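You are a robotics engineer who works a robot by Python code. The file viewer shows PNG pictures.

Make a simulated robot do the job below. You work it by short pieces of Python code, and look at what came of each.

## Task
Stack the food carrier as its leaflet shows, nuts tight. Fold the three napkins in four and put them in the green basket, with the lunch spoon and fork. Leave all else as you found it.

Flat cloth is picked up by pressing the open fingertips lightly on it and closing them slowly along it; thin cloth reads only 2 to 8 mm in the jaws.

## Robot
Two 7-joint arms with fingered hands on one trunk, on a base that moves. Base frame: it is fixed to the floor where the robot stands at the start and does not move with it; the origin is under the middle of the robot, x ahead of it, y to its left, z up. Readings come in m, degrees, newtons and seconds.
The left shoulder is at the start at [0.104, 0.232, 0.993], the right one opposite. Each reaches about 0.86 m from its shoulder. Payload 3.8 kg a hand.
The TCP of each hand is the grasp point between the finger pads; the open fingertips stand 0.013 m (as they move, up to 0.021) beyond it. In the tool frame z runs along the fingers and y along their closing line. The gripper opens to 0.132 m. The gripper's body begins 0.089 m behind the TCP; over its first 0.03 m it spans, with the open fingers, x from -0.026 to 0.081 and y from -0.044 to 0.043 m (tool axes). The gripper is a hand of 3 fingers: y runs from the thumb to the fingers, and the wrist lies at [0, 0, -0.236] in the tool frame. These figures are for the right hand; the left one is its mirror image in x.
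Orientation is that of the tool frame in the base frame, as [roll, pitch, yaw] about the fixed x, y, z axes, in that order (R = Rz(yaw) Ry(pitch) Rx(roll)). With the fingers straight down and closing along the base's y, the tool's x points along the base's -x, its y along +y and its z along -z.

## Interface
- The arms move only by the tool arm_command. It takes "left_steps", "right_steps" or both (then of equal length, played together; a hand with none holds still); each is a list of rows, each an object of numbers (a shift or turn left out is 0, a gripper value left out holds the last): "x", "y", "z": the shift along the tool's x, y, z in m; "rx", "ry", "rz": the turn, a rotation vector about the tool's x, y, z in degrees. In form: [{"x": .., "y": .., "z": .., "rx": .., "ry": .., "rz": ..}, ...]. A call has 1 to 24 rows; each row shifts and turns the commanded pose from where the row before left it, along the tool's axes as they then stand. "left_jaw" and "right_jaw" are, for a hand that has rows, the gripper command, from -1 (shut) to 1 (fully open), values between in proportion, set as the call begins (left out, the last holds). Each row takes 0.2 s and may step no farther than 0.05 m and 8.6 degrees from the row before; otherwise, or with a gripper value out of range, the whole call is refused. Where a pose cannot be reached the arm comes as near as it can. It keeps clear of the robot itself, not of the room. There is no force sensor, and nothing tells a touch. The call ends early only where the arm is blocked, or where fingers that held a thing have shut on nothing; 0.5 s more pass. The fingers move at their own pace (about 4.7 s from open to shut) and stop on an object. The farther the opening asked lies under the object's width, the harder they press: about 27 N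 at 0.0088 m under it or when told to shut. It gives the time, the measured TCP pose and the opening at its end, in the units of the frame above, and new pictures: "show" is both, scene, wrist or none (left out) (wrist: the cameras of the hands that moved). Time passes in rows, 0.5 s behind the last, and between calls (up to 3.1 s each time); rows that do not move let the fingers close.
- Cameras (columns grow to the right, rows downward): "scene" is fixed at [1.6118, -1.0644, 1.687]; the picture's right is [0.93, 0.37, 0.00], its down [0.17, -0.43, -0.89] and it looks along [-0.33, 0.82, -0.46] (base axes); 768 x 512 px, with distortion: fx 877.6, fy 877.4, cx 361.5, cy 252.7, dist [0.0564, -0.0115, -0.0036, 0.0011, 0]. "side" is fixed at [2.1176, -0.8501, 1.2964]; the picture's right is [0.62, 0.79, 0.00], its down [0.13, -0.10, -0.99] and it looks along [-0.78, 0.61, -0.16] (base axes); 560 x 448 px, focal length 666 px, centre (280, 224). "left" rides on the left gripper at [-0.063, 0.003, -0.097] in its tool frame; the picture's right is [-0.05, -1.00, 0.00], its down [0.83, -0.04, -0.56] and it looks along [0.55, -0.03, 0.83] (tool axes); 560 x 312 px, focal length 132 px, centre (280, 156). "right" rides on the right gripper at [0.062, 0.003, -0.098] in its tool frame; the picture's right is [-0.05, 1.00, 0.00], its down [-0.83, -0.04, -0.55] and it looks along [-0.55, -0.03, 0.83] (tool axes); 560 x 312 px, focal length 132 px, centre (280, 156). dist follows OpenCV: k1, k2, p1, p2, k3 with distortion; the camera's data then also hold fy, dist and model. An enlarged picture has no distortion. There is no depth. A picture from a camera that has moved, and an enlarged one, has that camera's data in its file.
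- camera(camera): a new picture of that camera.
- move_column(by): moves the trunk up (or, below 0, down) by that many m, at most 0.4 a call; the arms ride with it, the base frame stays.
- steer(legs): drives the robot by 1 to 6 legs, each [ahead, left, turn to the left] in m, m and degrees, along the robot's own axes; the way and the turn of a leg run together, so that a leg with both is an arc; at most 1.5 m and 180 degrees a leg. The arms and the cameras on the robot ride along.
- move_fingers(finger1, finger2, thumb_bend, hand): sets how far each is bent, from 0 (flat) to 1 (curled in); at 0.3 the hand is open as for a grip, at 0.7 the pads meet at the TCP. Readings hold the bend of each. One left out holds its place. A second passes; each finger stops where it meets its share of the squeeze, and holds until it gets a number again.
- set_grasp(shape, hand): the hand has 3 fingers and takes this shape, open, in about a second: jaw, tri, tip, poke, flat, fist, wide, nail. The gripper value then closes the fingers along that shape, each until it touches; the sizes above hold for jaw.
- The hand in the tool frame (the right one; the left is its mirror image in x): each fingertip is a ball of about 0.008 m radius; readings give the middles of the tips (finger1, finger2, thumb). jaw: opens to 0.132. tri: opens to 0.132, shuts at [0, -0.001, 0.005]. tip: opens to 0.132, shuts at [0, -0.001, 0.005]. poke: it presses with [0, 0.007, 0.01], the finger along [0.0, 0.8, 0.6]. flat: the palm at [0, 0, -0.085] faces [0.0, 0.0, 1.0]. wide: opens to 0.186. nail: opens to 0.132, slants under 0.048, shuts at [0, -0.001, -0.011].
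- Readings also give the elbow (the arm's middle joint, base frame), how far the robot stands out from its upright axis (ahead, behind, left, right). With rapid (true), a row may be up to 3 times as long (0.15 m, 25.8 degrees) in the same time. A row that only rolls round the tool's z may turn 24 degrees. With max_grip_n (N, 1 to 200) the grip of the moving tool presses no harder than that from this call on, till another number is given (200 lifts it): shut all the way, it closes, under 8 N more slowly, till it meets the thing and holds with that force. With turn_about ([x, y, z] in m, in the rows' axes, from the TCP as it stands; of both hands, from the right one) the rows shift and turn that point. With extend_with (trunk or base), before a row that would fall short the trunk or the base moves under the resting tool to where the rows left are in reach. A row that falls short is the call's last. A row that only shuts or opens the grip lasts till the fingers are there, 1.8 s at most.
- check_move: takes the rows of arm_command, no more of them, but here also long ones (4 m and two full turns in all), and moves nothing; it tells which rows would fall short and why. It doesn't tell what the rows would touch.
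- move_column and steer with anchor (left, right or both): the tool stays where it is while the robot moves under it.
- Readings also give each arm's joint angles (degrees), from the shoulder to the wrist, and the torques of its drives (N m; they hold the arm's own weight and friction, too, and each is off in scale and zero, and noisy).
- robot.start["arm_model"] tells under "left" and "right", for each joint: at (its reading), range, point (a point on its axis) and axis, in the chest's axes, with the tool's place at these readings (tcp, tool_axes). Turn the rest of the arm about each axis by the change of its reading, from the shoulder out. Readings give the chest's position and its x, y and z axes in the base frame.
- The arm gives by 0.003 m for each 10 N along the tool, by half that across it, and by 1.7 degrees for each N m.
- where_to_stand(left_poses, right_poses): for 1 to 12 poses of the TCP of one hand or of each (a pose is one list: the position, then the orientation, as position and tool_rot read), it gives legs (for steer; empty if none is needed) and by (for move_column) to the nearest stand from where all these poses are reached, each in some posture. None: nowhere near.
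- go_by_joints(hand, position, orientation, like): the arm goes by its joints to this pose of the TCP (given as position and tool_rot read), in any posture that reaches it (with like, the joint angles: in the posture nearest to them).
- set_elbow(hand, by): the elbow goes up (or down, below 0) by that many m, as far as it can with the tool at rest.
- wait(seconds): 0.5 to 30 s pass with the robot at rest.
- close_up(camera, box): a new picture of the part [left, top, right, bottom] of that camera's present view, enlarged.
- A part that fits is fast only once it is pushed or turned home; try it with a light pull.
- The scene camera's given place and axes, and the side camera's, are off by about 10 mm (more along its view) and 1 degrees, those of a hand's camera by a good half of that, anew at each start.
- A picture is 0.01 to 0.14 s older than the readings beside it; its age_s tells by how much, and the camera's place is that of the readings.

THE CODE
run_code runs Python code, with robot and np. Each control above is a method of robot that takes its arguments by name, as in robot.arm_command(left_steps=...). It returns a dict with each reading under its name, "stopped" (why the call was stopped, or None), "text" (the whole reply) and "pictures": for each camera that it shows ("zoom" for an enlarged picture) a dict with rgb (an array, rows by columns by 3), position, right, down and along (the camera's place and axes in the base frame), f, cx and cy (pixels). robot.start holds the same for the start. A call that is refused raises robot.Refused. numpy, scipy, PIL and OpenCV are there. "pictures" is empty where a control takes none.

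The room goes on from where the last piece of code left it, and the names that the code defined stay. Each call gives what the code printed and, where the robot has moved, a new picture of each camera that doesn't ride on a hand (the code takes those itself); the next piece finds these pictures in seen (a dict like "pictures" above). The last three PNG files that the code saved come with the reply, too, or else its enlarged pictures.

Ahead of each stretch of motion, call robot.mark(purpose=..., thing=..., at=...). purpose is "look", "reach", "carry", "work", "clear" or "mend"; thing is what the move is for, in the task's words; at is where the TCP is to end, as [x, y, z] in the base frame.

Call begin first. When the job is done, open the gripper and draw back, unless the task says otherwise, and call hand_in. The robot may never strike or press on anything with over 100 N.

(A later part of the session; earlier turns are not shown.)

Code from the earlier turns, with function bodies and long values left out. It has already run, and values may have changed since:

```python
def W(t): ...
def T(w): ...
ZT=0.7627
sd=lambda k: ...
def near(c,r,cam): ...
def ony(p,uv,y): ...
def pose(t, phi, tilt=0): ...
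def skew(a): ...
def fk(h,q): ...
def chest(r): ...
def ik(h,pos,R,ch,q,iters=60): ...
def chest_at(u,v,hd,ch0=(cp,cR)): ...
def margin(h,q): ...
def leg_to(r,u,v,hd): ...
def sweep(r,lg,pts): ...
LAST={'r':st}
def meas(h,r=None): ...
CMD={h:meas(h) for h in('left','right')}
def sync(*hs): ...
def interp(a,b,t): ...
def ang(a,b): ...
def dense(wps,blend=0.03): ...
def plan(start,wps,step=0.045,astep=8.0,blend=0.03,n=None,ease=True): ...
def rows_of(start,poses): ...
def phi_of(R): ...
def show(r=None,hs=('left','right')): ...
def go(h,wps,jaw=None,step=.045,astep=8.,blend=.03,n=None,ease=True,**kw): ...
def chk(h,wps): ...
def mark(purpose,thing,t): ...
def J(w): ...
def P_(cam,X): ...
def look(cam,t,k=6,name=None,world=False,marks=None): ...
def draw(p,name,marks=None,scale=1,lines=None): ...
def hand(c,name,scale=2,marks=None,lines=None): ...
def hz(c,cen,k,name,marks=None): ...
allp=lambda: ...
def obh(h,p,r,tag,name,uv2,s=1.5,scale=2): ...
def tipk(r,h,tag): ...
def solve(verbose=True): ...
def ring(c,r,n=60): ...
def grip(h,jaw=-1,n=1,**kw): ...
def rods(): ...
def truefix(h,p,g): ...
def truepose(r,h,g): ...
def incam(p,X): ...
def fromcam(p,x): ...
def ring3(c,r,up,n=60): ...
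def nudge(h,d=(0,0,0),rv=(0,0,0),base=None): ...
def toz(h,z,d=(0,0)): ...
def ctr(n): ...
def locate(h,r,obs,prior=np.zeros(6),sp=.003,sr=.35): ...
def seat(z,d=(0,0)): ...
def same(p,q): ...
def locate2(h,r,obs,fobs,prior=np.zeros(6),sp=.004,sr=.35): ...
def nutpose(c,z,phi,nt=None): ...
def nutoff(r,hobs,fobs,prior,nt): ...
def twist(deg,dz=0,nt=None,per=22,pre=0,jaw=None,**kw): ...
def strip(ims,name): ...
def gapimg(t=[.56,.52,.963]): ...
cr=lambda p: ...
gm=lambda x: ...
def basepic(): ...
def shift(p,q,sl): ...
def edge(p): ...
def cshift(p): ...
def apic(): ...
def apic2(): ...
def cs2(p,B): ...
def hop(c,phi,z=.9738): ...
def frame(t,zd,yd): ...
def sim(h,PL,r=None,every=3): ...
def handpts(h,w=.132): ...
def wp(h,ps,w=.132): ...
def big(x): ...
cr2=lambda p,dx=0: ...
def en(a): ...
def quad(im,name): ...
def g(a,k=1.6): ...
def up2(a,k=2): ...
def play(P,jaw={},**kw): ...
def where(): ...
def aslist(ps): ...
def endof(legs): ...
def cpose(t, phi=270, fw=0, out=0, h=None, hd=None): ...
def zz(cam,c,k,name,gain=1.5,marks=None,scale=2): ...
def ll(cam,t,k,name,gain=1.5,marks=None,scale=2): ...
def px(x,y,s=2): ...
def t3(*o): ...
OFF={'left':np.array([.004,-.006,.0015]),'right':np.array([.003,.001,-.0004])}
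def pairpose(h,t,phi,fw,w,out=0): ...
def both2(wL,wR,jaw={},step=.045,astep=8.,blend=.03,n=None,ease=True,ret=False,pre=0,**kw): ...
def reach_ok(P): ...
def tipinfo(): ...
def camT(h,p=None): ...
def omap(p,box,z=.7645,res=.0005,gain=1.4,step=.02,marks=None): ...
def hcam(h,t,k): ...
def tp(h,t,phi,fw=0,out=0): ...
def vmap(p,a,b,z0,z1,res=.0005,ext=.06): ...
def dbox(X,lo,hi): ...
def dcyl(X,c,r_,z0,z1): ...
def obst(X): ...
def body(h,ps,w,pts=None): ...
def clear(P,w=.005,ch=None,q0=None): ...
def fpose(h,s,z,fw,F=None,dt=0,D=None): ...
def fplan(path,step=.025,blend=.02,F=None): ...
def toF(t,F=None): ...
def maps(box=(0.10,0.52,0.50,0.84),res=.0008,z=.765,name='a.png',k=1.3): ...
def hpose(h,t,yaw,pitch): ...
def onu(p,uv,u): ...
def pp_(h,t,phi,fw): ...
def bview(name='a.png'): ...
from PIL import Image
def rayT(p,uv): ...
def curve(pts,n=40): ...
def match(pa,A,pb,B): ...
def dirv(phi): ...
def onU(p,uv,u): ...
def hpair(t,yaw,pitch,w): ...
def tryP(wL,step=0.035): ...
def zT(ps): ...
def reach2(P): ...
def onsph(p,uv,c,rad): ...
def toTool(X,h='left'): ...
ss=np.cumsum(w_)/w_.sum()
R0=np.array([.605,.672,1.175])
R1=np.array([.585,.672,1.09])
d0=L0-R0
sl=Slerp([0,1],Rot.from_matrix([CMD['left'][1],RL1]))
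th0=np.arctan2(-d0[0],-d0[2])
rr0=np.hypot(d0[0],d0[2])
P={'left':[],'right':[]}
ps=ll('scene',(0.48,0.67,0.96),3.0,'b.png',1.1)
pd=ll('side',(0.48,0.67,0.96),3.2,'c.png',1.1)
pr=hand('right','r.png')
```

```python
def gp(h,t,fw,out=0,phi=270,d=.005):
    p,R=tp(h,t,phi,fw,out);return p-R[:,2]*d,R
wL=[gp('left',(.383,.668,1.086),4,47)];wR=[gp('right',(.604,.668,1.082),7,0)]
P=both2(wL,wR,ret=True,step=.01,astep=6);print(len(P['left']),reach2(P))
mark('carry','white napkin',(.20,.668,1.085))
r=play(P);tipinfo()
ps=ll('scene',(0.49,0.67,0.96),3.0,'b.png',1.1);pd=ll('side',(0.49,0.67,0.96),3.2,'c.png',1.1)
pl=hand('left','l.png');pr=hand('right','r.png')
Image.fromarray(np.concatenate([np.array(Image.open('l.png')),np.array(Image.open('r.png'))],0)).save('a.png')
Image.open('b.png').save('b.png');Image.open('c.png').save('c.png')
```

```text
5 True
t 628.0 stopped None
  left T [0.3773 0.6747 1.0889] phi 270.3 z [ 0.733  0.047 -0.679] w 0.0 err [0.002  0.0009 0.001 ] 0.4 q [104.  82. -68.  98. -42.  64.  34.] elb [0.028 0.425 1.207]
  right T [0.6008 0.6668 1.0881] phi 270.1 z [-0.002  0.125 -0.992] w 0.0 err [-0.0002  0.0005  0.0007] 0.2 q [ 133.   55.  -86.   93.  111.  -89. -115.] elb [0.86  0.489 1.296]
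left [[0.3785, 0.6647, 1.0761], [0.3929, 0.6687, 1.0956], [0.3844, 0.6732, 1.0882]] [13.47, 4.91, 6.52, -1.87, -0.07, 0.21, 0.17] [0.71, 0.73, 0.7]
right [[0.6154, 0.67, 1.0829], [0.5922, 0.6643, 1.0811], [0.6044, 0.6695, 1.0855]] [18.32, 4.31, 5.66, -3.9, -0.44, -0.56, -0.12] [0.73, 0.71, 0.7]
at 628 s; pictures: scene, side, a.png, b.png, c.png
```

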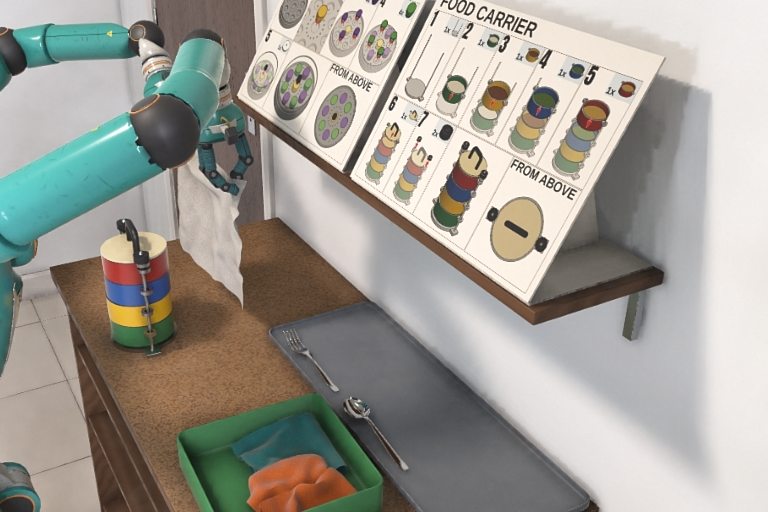

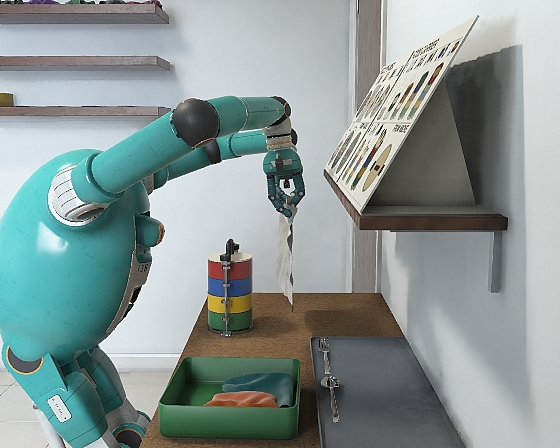

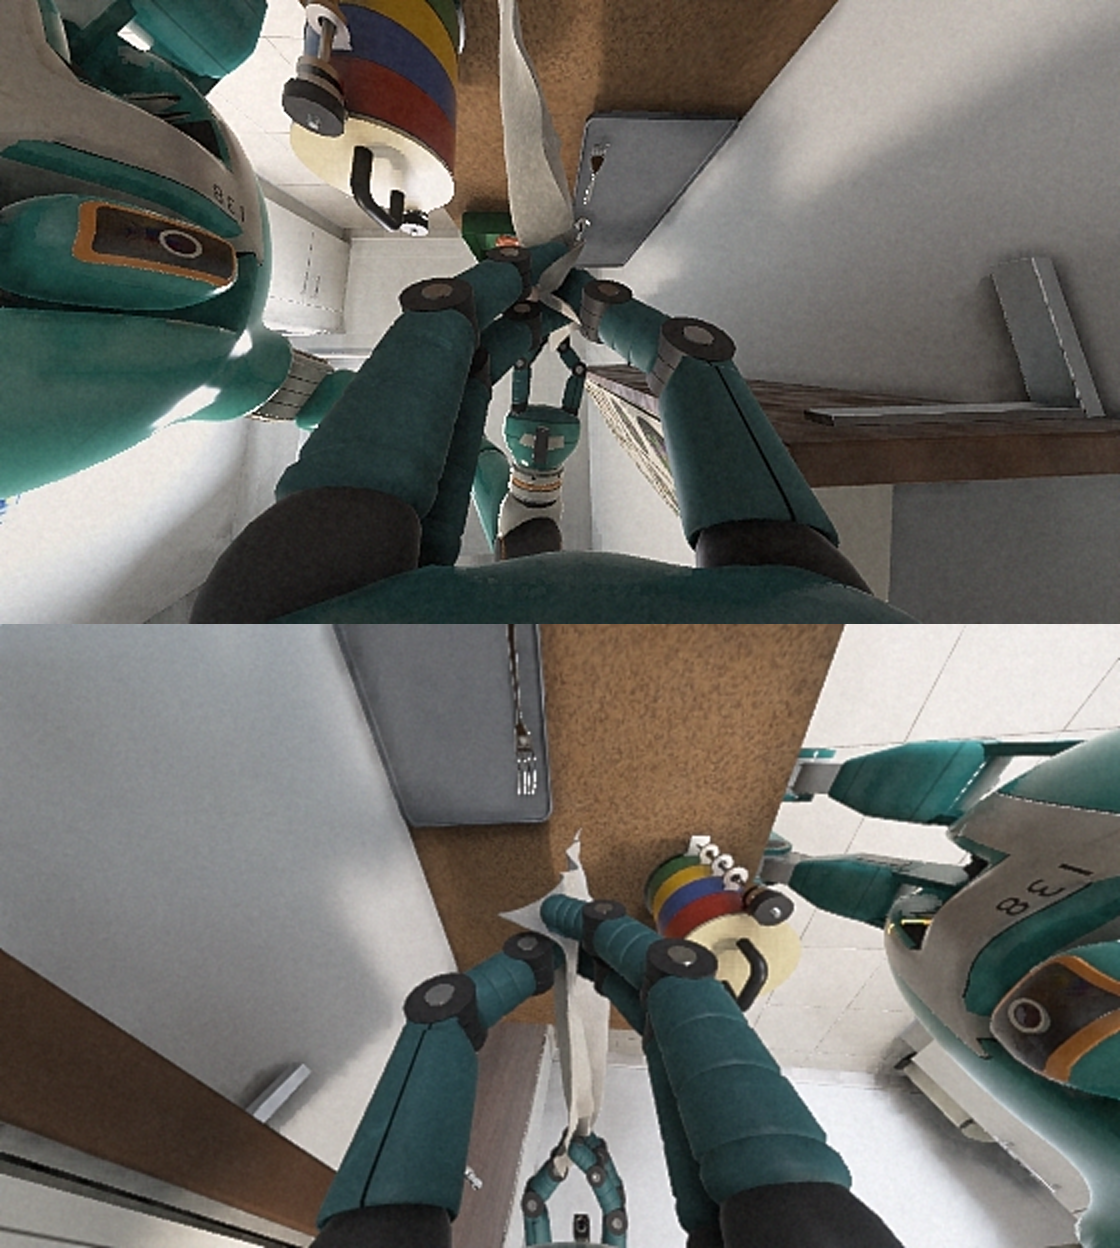

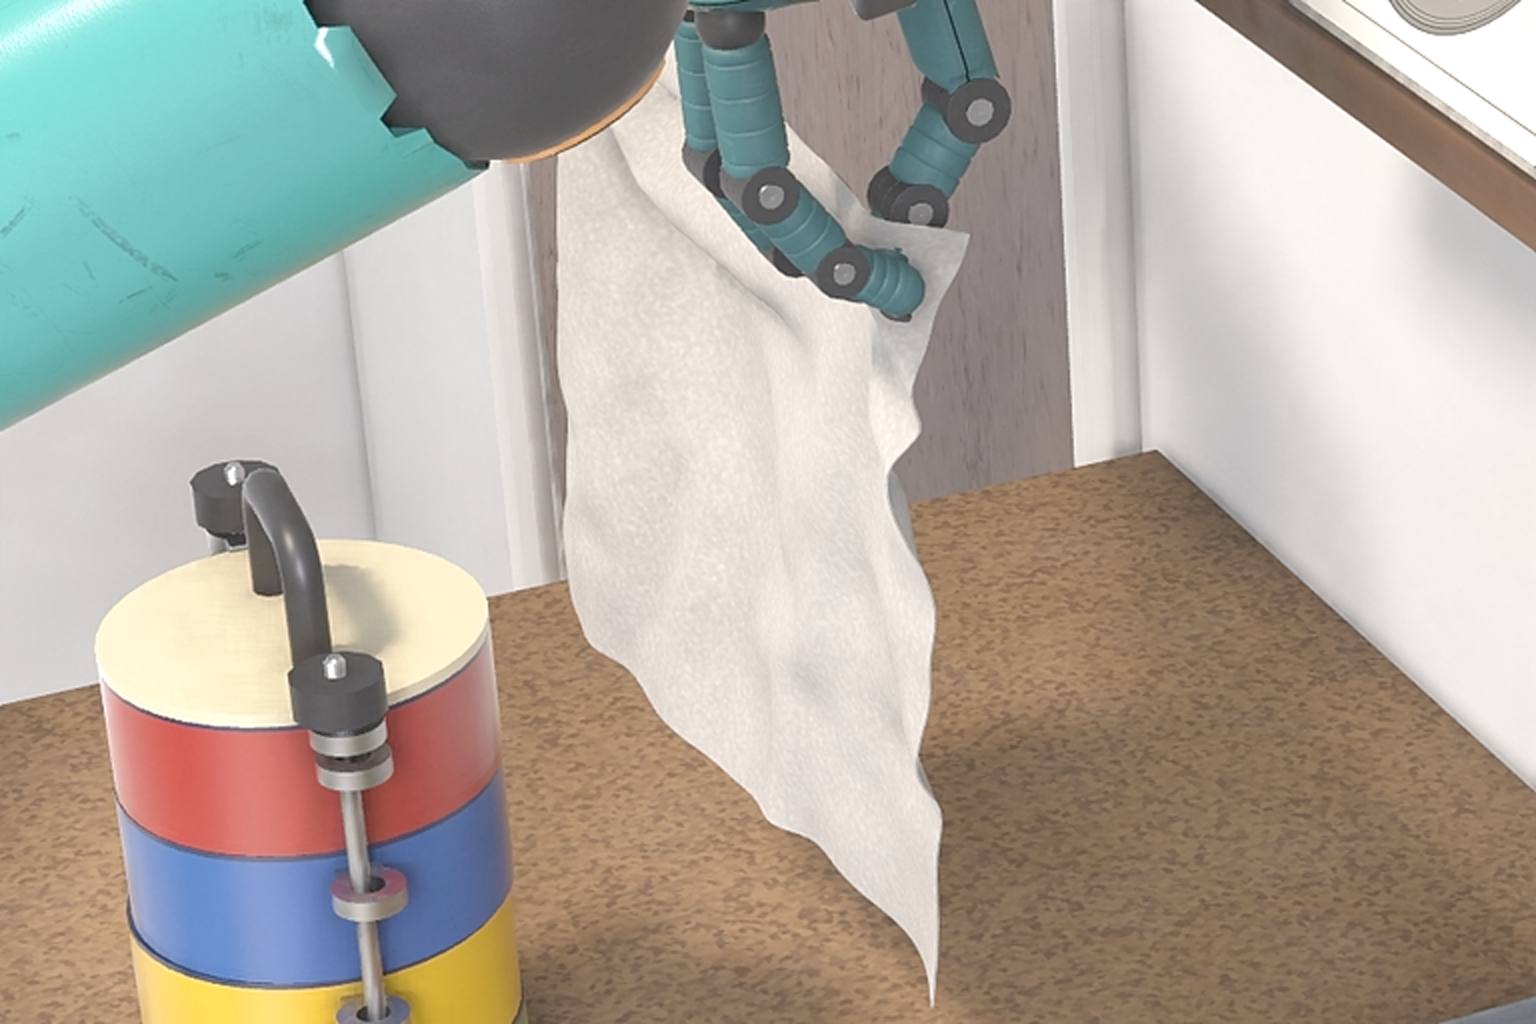

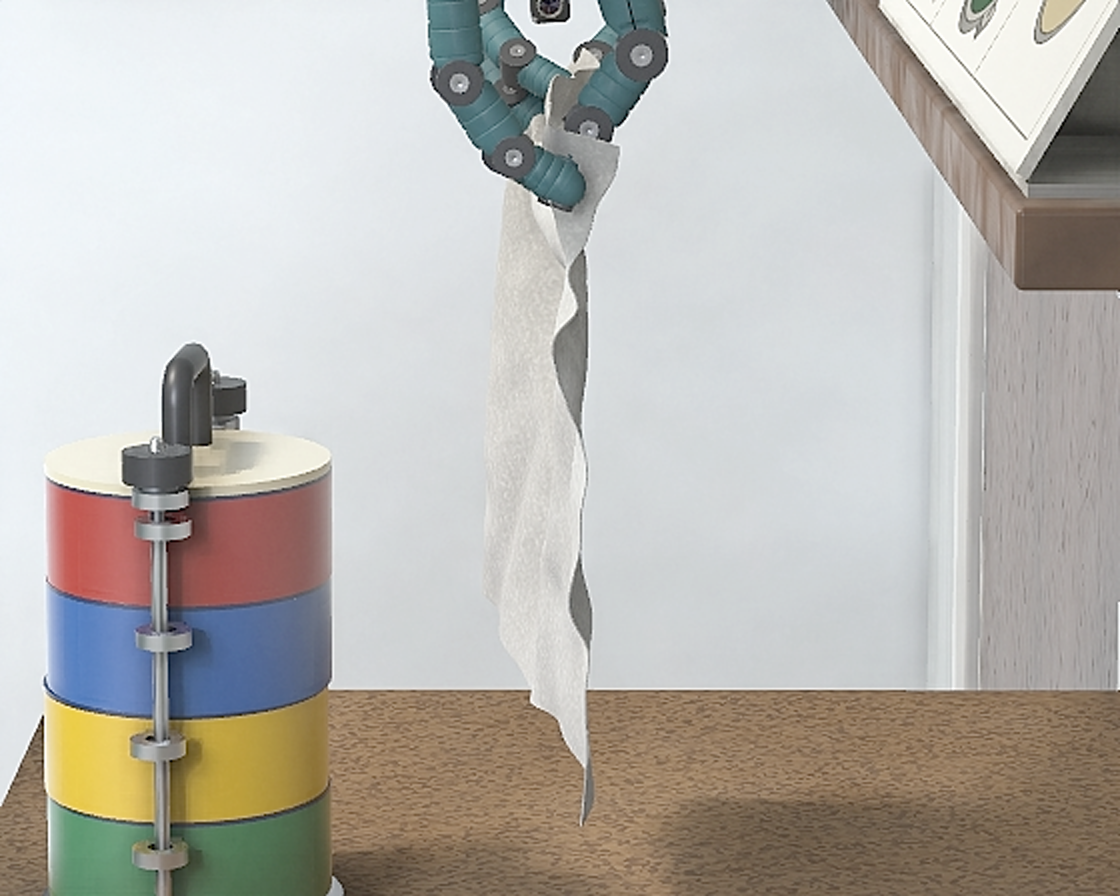

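```python
r=play({'right':[gp('right',(.599,.668,1.082),7,0)]})
leg=leg_to(LAST['r'],.222,.158,90);print(leg)
r=robot.steer(legs=[leg]);LAST['r']=r;sync();print(r['stopped'],where());tipinfo()
```

```text
t 629.0 stopped None
  right T [0.5967 0.6668 1.0882] phi 270.0 z [-0.     0.125 -0.992] w 0.0 err [0.0007 0.0005 0.0008] 0.2 q [ 133.   54.  -86.   92.  111.  -89. -114.] elb [0.856 0.491 1.296]
[-0.00231159993453067, 0.2906625488112043, 0.5999999999999943]
None (np.float64(0.22344050728145762), np.float64(0.16109670917124566), 89.9)
left [[0.0829, 0.6628, 1.076], [0.0974, 0.6668, 1.0955], [0.0888, 0.6713, 1.0881]] [13.65, 4.41, 7.2, -1.63, 0.31, -0.03, 0.14] [0.71, 0.73, 0.7]
right [[0.3163, 0.6696, 1.0833], [0.2931, 0.6638, 1.0815], [0.3053, 0.6691, 1.0859]] [18.07, 3.9, 5.78, -3.26, -0.21, -0.16, -0.15] [0.73, 0.71, 0.7]
at 632 s; pictures: scene, side
```

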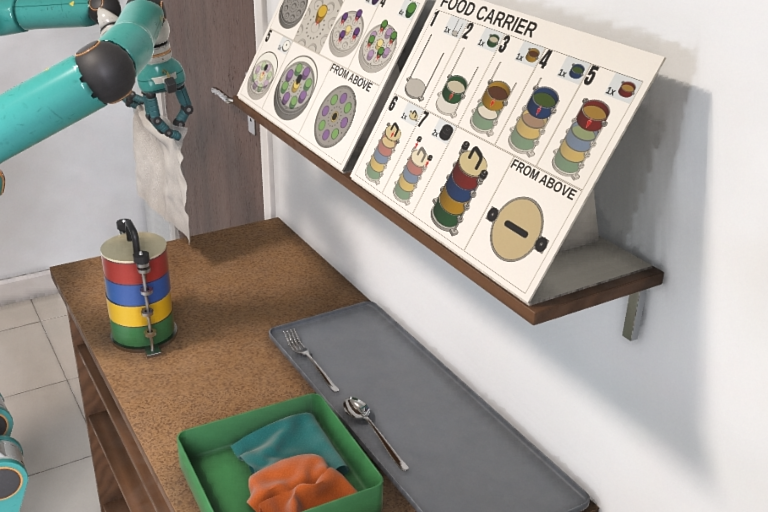

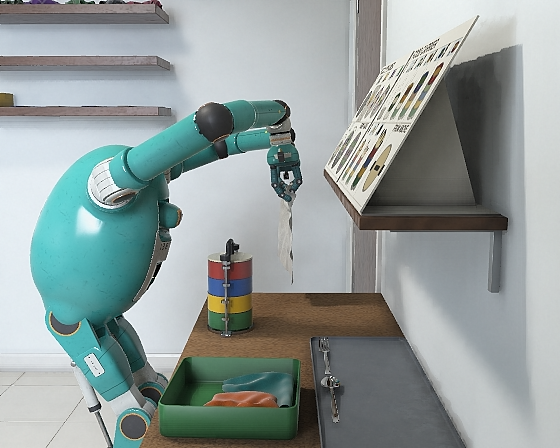

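```python
ps=ll('scene',(0.20,0.67,0.95),3.4,'b.png',1.1);pd=ll('side',(0.20,0.67,0.95),3.6,'c.png',1.1)
pl=hand('left','l.png');pr=hand('right','r.png')
Image.fromarray(np.concatenate([np.array(Image.open('l.png')),np.array(Image.open('r.png'))],0)).save('a.png')
Image.open('b.png').save('b.png');Image.open('c.png').save('c.png')
```

```text
at 633 s; pictures: a.png, b.png, c.png
```

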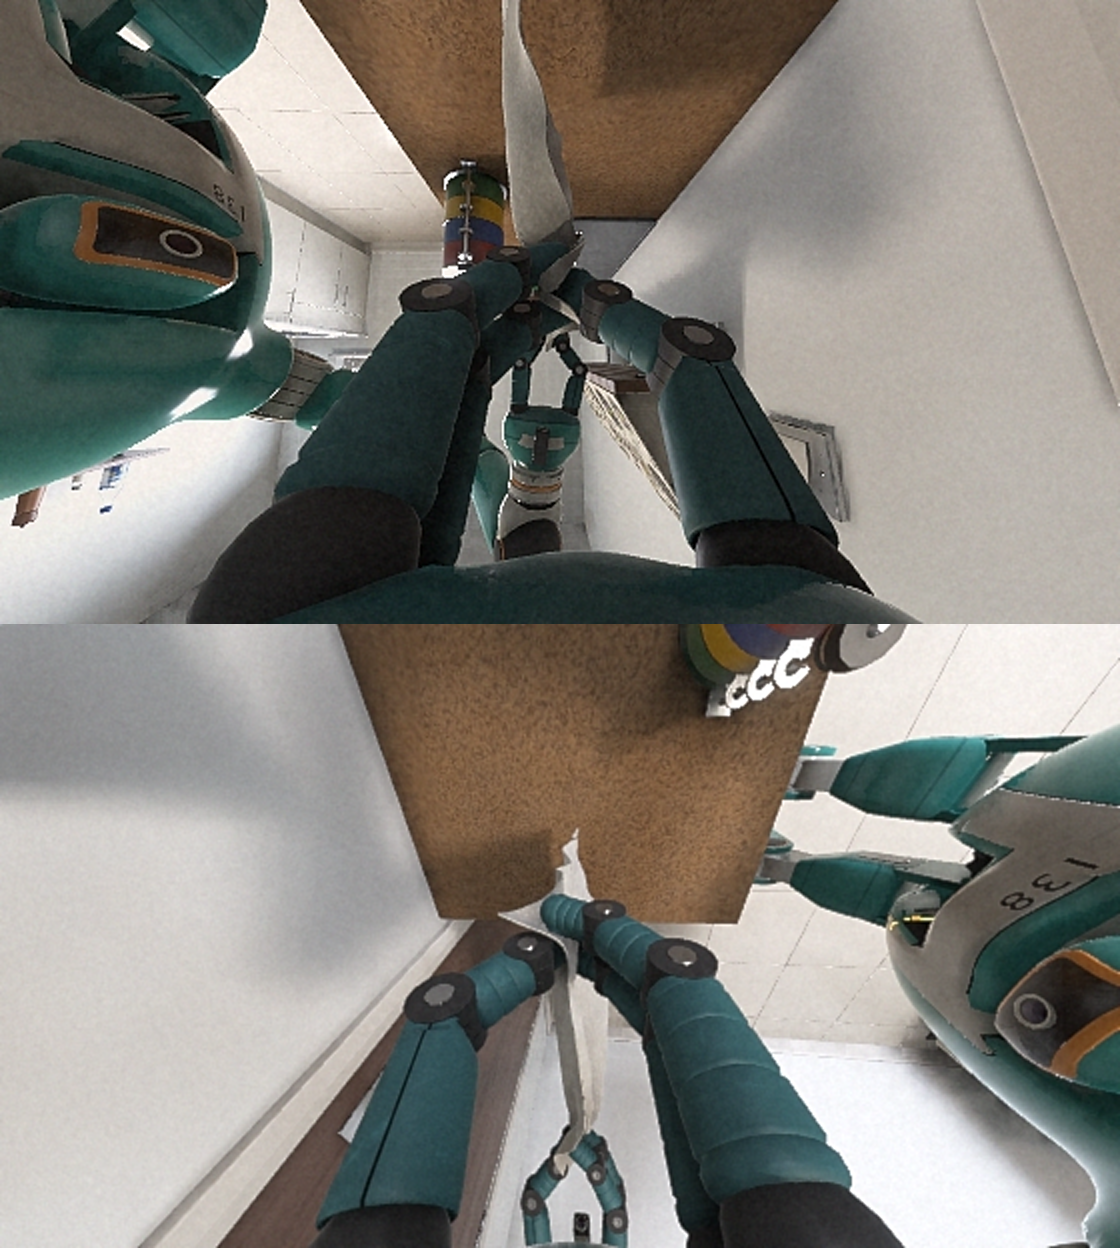

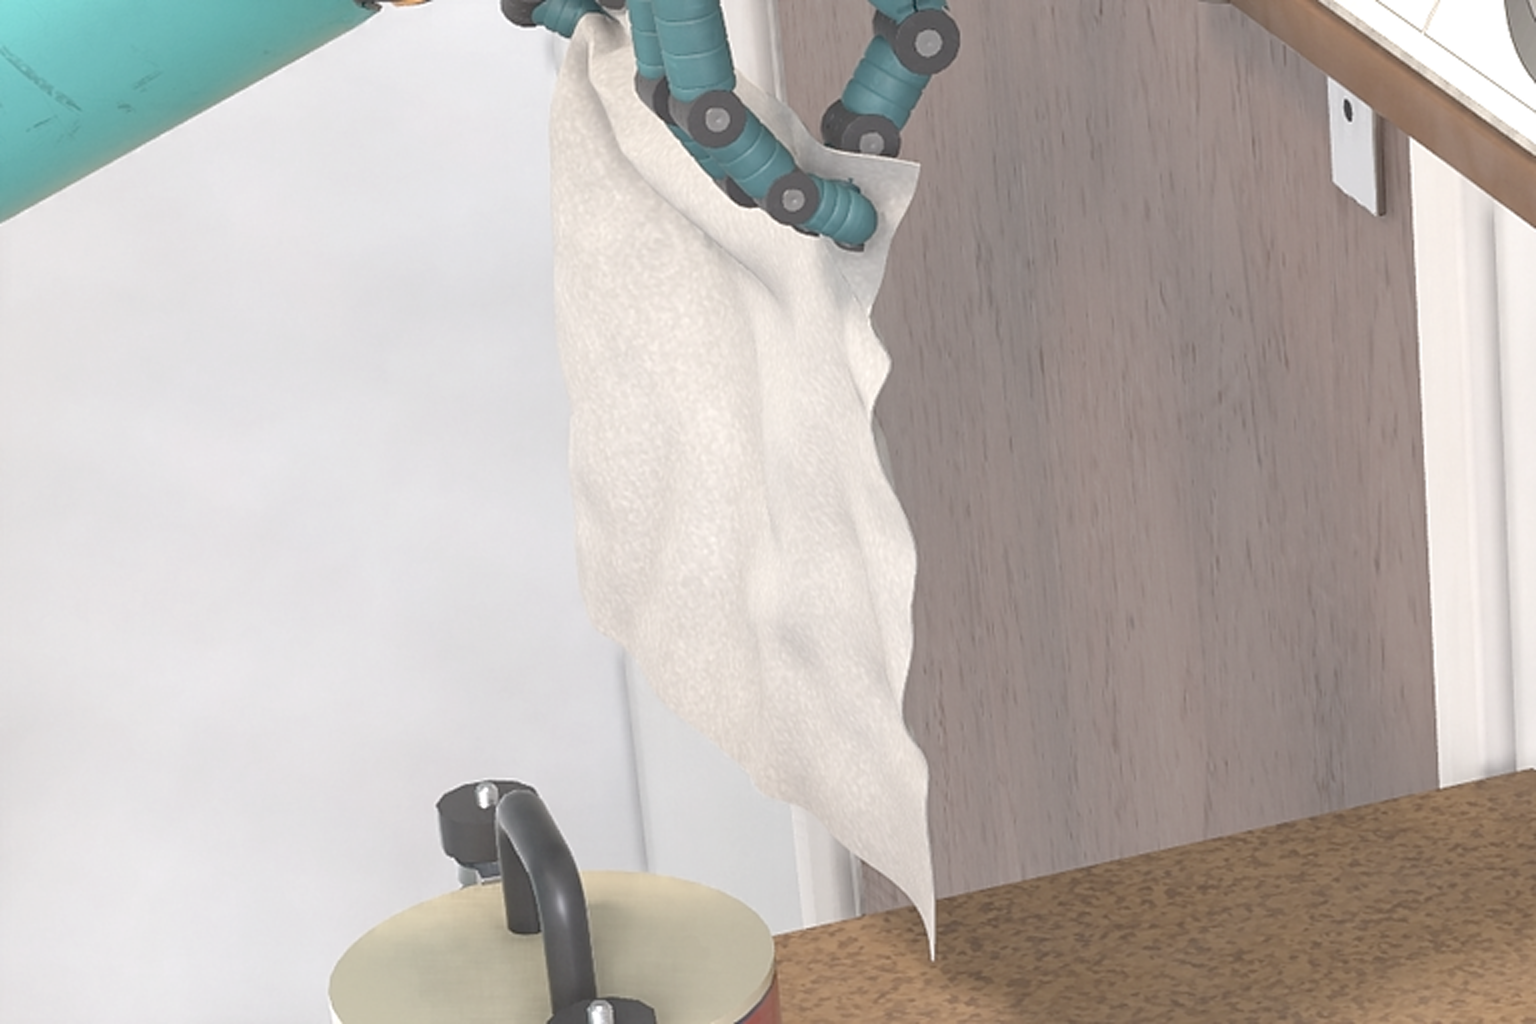

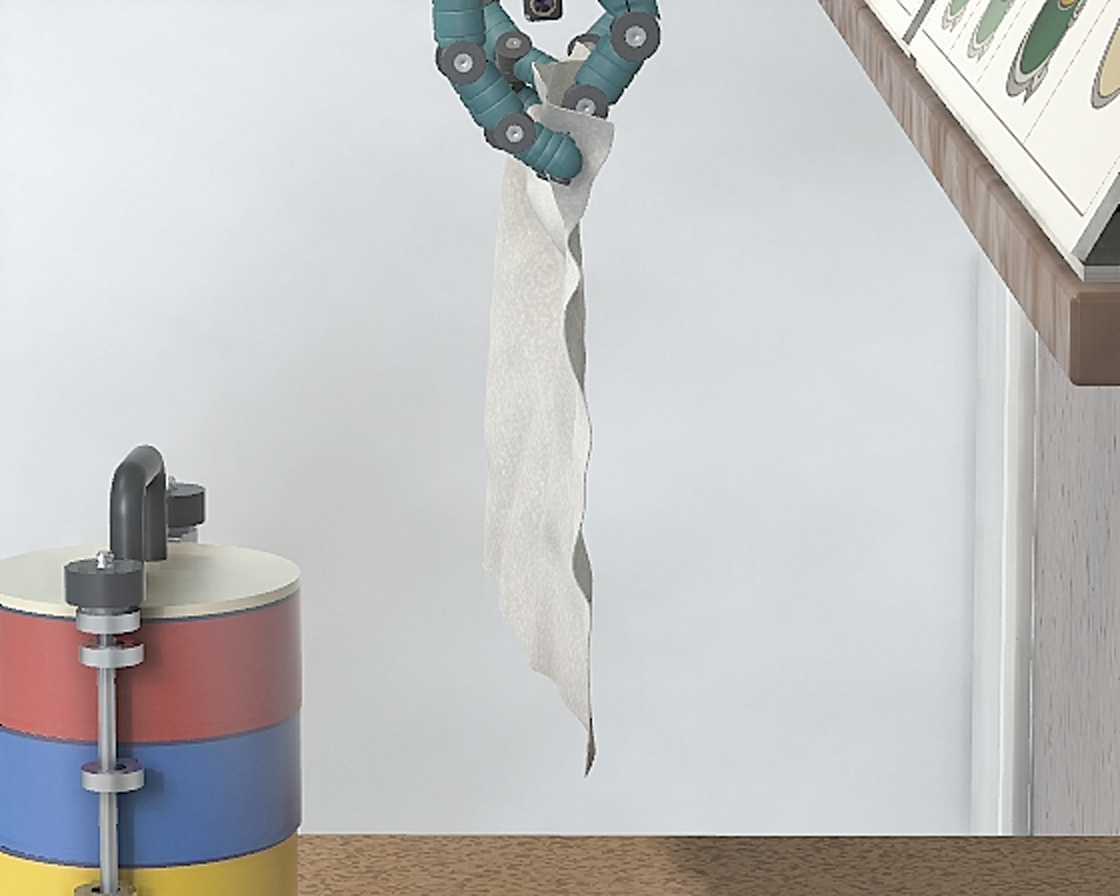

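```python
BR=t3((pd,px(586,777)),(ps,px(933,961)),(pr,px(577,204)));TR=t3((pd,px(614,124)),(ps,px(920,164)),(pr,px(499,290)))
t3((pd,px(484,568)),(ps,px(590,618)));t3((pd,px(534,670)),(ps,px(772,797)))
for uv in[(590,618),(580,590),(625,650),(700,730),(772,797),(860,857)]:
    o,d=rayT(ps,px(*uv));print(uv,[ (o+d*(v-o[1])/d[1]).round(3).tolist() for v in (.635,.65,.665)])
for uv in[(484,568),(502,615),(534,670)]:
    o,d=rayT(pd,px(*uv));print(uv,[ (o+d*(u-o[0])/d[0]).round(3).tolist() for u in (.03,.08,.15,.2)])
for uv in[(503,0),(521,0),(525,40),(548,110),(570,200)]:
    o,d=rayT(pl,px(*uv));print(uv,[ (o+d*(z-o[2])/d[2]).round(3).tolist() for z in (.87,.93,1.0,1.05)])
```

```text
[0.2914 0.6808 0.8307] [0.001, 0.0023, 0.0019]
[0.3154 0.6912 1.0985] [0.0007, 0.0021, 0.0019]
[0.0931 0.6367 0.8778] [0.001, 0.001]
[0.212  0.6592 0.8579] [0.0001, 0.0001]
(590, 618) [[0.102, 0.635, 0.883], [0.041, 0.65, 0.856], [-0.019, 0.665, 0.829]]
(580, 590) [[0.093, 0.635, 0.889], [0.032, 0.65, 0.863], [-0.029, 0.665, 0.836]]
(625, 650) [[0.143, 0.635, 0.887], [0.084, 0.65, 0.861], [0.024, 0.665, 0.834]]
(700, 730) [[0.225, 0.635, 0.892], [0.168, 0.65, 0.866], [0.112, 0.665, 0.839]]
(772, 797) [[0.3, 0.635, 0.9], [0.245, 0.65, 0.874], [0.191, 0.665, 0.848]]
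(860, 857) [[0.387, 0.635, 0.918], [0.335, 0.65, 0.892], [0.284, 0.665, 0.866]]
(484, 568) [[0.03, 0.635, 0.864], [0.08, 0.636, 0.874], [0.15, 0.637, 0.889], [0.2, 0.638, 0.899]]
(502, 615) [[0.03, 0.643, 0.842], [0.08, 0.644, 0.853], [0.15, 0.645, 0.868], [0.2, 0.646, 0.879]]
(534, 670) [[0.03, 0.658, 0.817], [0.08, 0.658, 0.828], [0.15, 0.659, 0.844], [0.2, 0.659, 0.855]]
(503, 0) [[0.113, 0.639, 0.87], [0.076, 0.646, 0.93], [0.033, 0.653, 1.0], [0.003, 0.659, 1.05]]
(521, 0) [[0.112, 0.651, 0.87], [0.076, 0.655, 0.93], [0.033, 0.659, 1.0], [0.003, 0.662, 1.05]]
(525, 40) [[0.136, 0.652, 0.87], [0.093, 0.655, 0.93], [0.044, 0.659, 1.0], [0.009, 0.662, 1.05]]
(548, 110) [[0.194, 0.67, 0.87], [0.137, 0.669, 0.93], [0.07, 0.667, 1.0], [0.023, 0.667, 1.05]]
(570, 200) [[0.348, 0.704, 0.87], [0.252, 0.694, 0.93], [0.141, 0.683, 1.0], [0.061, 0.675, 1.05]]
at 633 s; pictures: none, as the robot has not moved
```

```python
FF={'o':np.array([0.2017,0.612]),'a':0,'D':0.2155}
def fp2(h,s,z,fw,ang_=0,dl=.019,out=None):
    F=FF;a=np.radians(F['a']);e1=np.array([np.cos(a),np.sin(a)]);e2=np.array([-e1[1],e1[0]])
    if h=='left': s=s-dl*np.sin(np.radians(ang_));z=z-dl*np.cos(np.radians(ang_))
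    c=F['o']+e2*s+e1*(F['D']/2 if h=='right' else -F['D']/2)
    return gp(h,(c[0],c[1],ZT+z),fw,(47 if out is None else out) if h=='left' else 0,270+F['a'])
path=[(-.012,.30,4,0),(-.022,.268,3,0),(0,.241,2,4),(.06,.219,2,12),(.115,.179,5,18),(.16,.129,9,16)]
P=both2([fp2('left',*a) for a in path],[fp2('right',*a) for a in path],ret=True,step=.025,blend=.02)
print(len(P['left']),reach2(P));clear(P)
print([round(float(np.linalg.norm((a[0]+a[1][:,2]*.005)-(b[0]+b[1][:,2]*.005))),4) for a,b in zip(P['left'],P['right'])])
a,b=CMD['left'],CMD['right'];print(np.linalg.norm((a[0]+a[1][:,2]*.005)-(b[0]+b[1][:,2]*.005)))
```

```text
15 True
left {} ik 0.0 q [86, 61, -73, 73, -47, 50, 7] [103, 90, -68, 118, -42, 62, 35]
right {'shelf': (0.035, 14, 25)} ik 0.0 q [115, 43, -94, 75, 97, -89, -124] [133, 59, -85, 110, 113, -72, -103]
hands 0.175
[0.2165, 0.2169, 0.2175, 0.2173, 0.2169, 0.2171, 0.2173, 0.2173, 0.2173, 0.2173, 0.2174, 0.2174, 0.2174, 0.2174, 0.2174]
0.21634144054328364
at 633 s; pictures: scene, side
```

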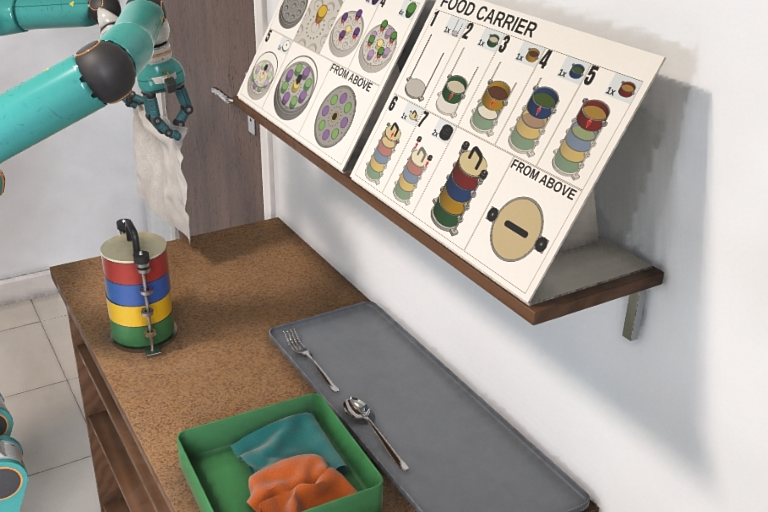

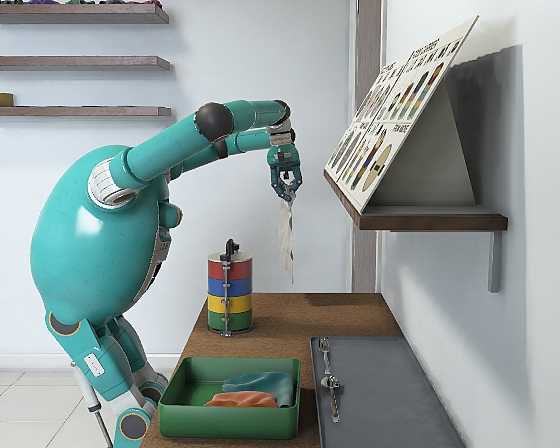

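```python
FF['D']=0.212;FF['o']=np.array([0.201,0.612])
P=both2([fp2('left',*a) for a in path],[fp2('right',*a) for a in path],ret=True,step=.023,blend=.02)
mark('work','white napkin',(.20,.772,.89))
r=play(P);tipinfo()
```

```text
t 636.4 stopped None
  left T [0.0882 0.7718 0.8749] phi 269.8 z [ 0.731  0.105 -0.674] w 0.0 err [ 0.0009 -0.0005 -0.0004] 0.2 q [ 86.  61. -72.  73. -47.  53.   7.] elb [-0.21   0.482  1.095]
  right T [0.3039 0.7702 0.8971] phi 269.9 z [ 0.004  0.155 -0.988] w 0.0 err [-0.0001  0.      0.0001] 0.2 q [ 114.   42.  -92.   74.   96.  -73. -124.] elb [0.523 0.54  1.188]
left [[0.0893, 0.7633, 0.8618], [0.1039, 0.7652, 0.8815], [0.0954, 0.7705, 0.8746]] [16.62, 7.3, 7.0, -0.24, 0.34, -0.11, 0.11] [0.71, 0.73, 0.7]
right [[0.3185, 0.7735, 0.892], [0.2953, 0.768, 0.89], [0.3075, 0.773, 0.8945]] [22.74, 5.04, 5.79, -2.07, -0.25, 0.04, -0.13] [0.73, 0.71, 0.7]
at 636 s; pictures: scene, side
```

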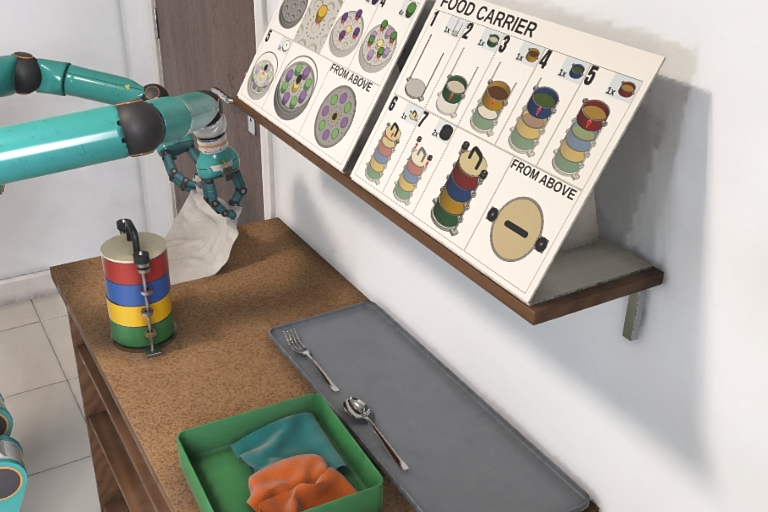

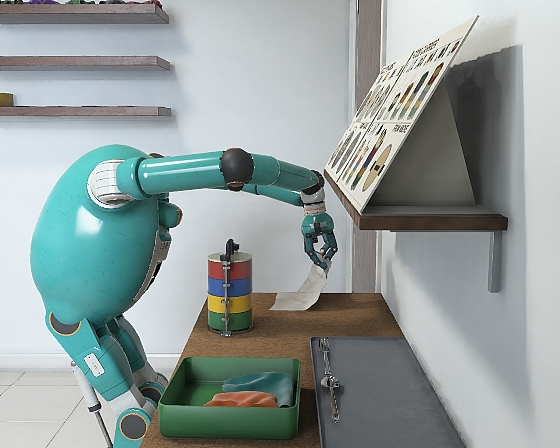

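```python
M=maps(box=(0.02,0.42,0.54,0.86),res=.0007,z=.765,name='a.png',k=1.1)
ps=ll('scene',(0.21,0.70,0.81),4.5,'b.png',1.1);pd=ll('side',(0.21,0.70,0.81),5,'c.png',1.1)
```

```text
at 637 s; pictures: a.png, b.png, c.png
```

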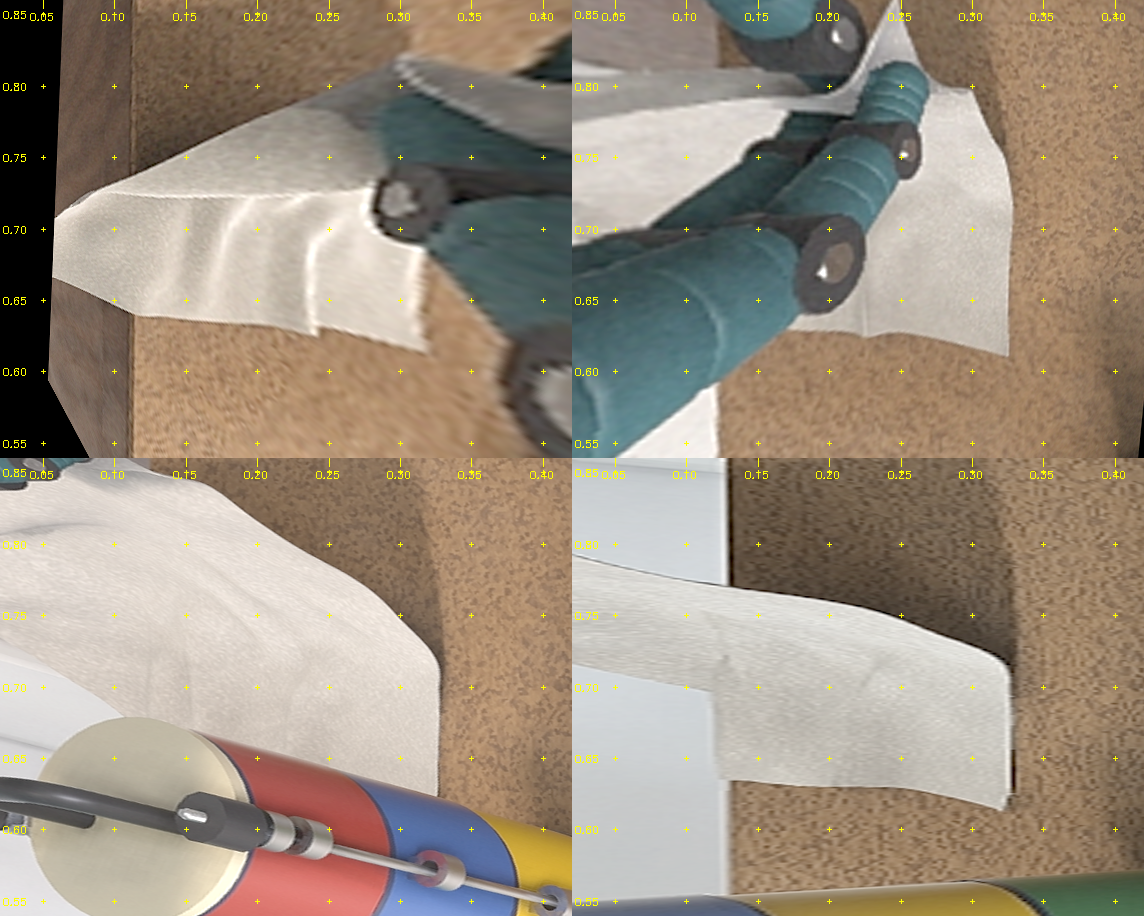

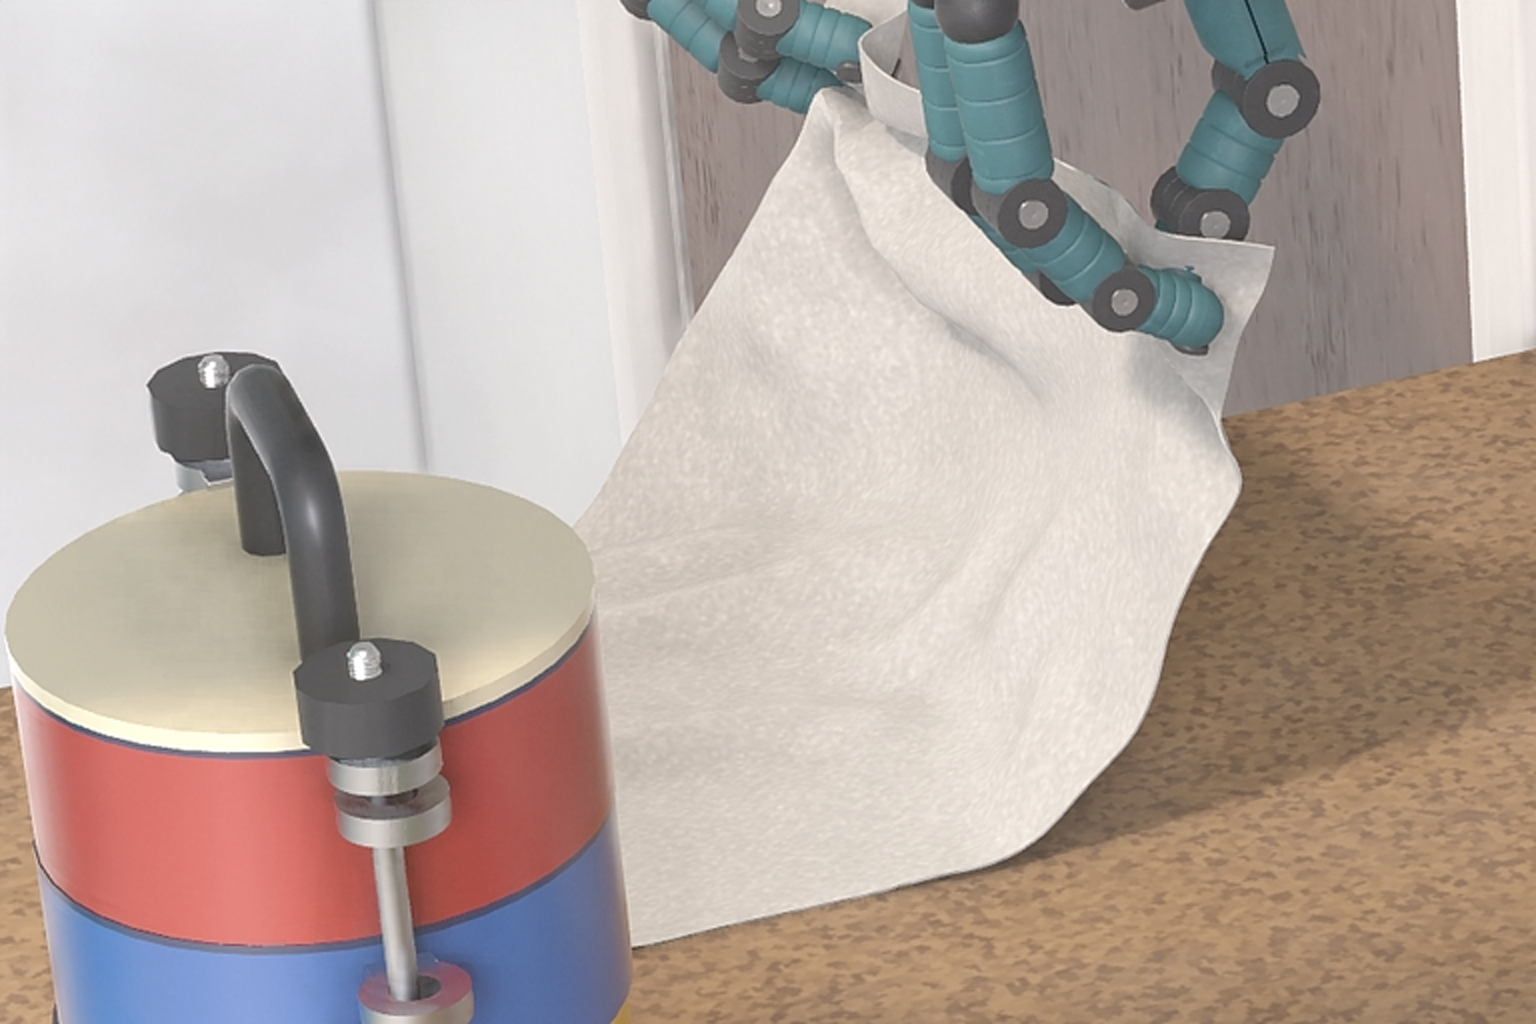

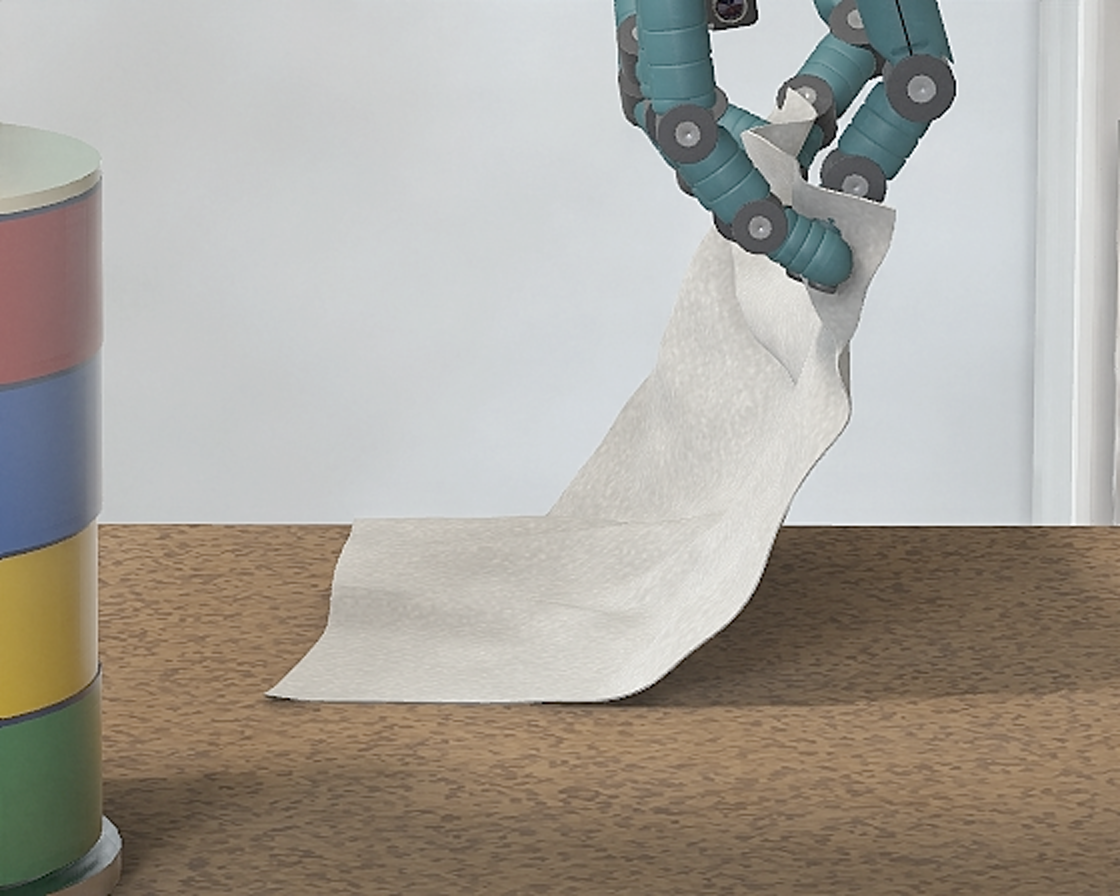

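```python
FF={'o':np.array([0.195,0.6275]),'a':-4,'D':0.211}
path=[(.118,.112,12,-10),(.08,.085,22,-35),(.048,.052,32,-58),(.022,.021,38,-78)]
dls=[.018,.016,.014,.012]
P=both2([fp2('left',*a,dl=d) for a,d in zip(path,dls)],[fp2('right',*a) for a in path],ret=True,step=.02,blend=.02,astep=5)
print(len(P['left']),reach2(P));clear(P)
for a,b in zip(P['left'],P['right']): 
    A_=T(a[0]+a[1][:,2]*.005)+OFF['left'];B_=T(b[0]+b[1][:,2]*.005)+OFF['right'];print(A_.round(3),B_.round(3),round(float(np.linalg.norm(A_-B_)),4))
```

```text
10 True
left {} ik 0.0001 q [59, 60, -71, 73, -58, 16, -17] [85, 71, -66, 103, -47, 53, 5]
right {'carrier': (0.006, 9, 27), 'shelf': (0.045, 0, 25)} ik 0.0 q [106, 41, -109, 78, 36, -78, -120] [114, 48, -93, 121, 95, -65, -55]
hands 0.171
[0.096 0.763 0.867] [0.307 0.763 0.887] 0.2121
[0.098 0.753 0.856] [0.308 0.746 0.879] 0.2118
[0.097 0.741 0.847] [0.308 0.73  0.869] 0.2121
[0.096 0.729 0.838] [0.307 0.715 0.858] 0.212
[0.096 0.717 0.828] [0.306 0.7   0.846] 0.2118
[0.095 0.706 0.818] [0.305 0.686 0.833] 0.2116
[0.094 0.695 0.808] [0.304 0.673 0.82 ] 0.2115
[0.093 0.685 0.797] [0.303 0.66  0.806] 0.2114
[0.092 0.674 0.787] [0.302 0.648 0.791] 0.2113
[0.092 0.669 0.781] [0.302 0.642 0.784] 0.2113
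at 637 s; pictures: scene, side
```

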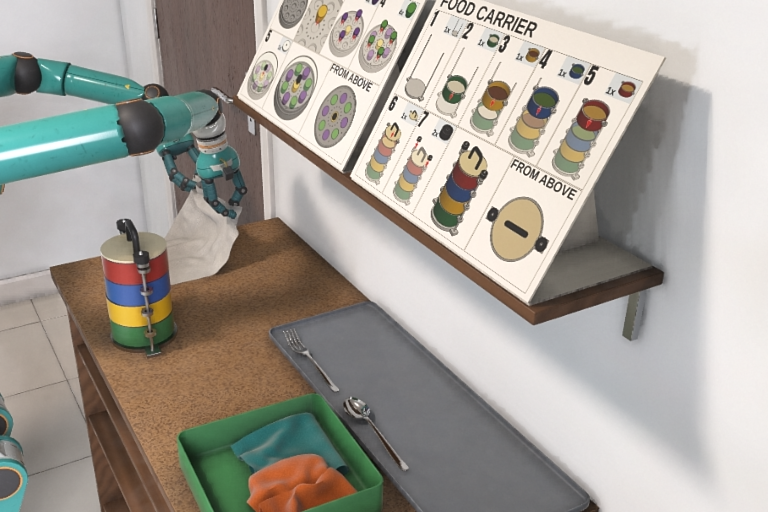

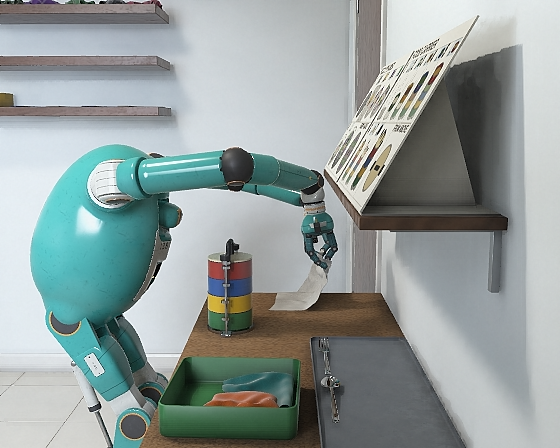

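```python
def fr(s,z,fw,out):
    F=FF;a=np.radians(F['a']);e1=np.array([np.cos(a),np.sin(a)]);e2=np.array([-e1[1],e1[0]]);c=F['o']+e2*s+e1*F['D']/2
    return gp('right',(c[0],c[1],ZT+z),fw,out,270+F['a'])
for fwm,om in[(25,0),(25,10),(32,10),(32,18),(20,8)]:
    wR=[fr(a[0],a[1],9+(fwm-9)*k,om*k) for a,k in zip(path,(.15,.5,.8,1))]
    P=both2([fp2('left',*a,dl=d) for a,d in zip(path,dls)],wR,ret=True,step=.02,blend=.02,astep=5)
    print(fwm,om,reach2(P));clear({'right':P['right']})
```

```text
25 0 True
right {'carrier': (0.023, 9, 26), 'shelf': (0.044, 0, 25)} ik 0.0 q [108, 43, -105, 78, 54, -71, -120] [114, 48, -93, 116, 95, -65, -68]
25 10 True
right {'carrier': (0.047, 9, 27), 'shelf': (0.045, 0, 25)} ik 0.0 q [112, 37, -107, 78, 62, -75, -120] [115, 45, -93, 110, 95, -69, -67]
32 10 True
right {'carrier': (0.04, 9, 27), 'shelf': (0.046, 0, 25)} ik 0.0 q [111, 35, -109, 78, 53, -79, -120] [116, 45, -93, 113, 94, -68, -59]
32 18 True
right {'carrier': (0.057, 9, 28), 'shelf': (0.046, 0, 25)} ik 0.0 q [113, 28, -111, 78, 61, -83, -119] [117, 44, -93, 107, 94, -70, -59]
20 8 True
right {'carrier': (0.048, 9, 27), 'shelf': (0.044, 0, 25)} ik 0.0 q [111, 39, -105, 78, 67, -72, -120] [114, 45, -93, 109, 95, -69, -73]
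at 637 s; pictures: scene, side
```

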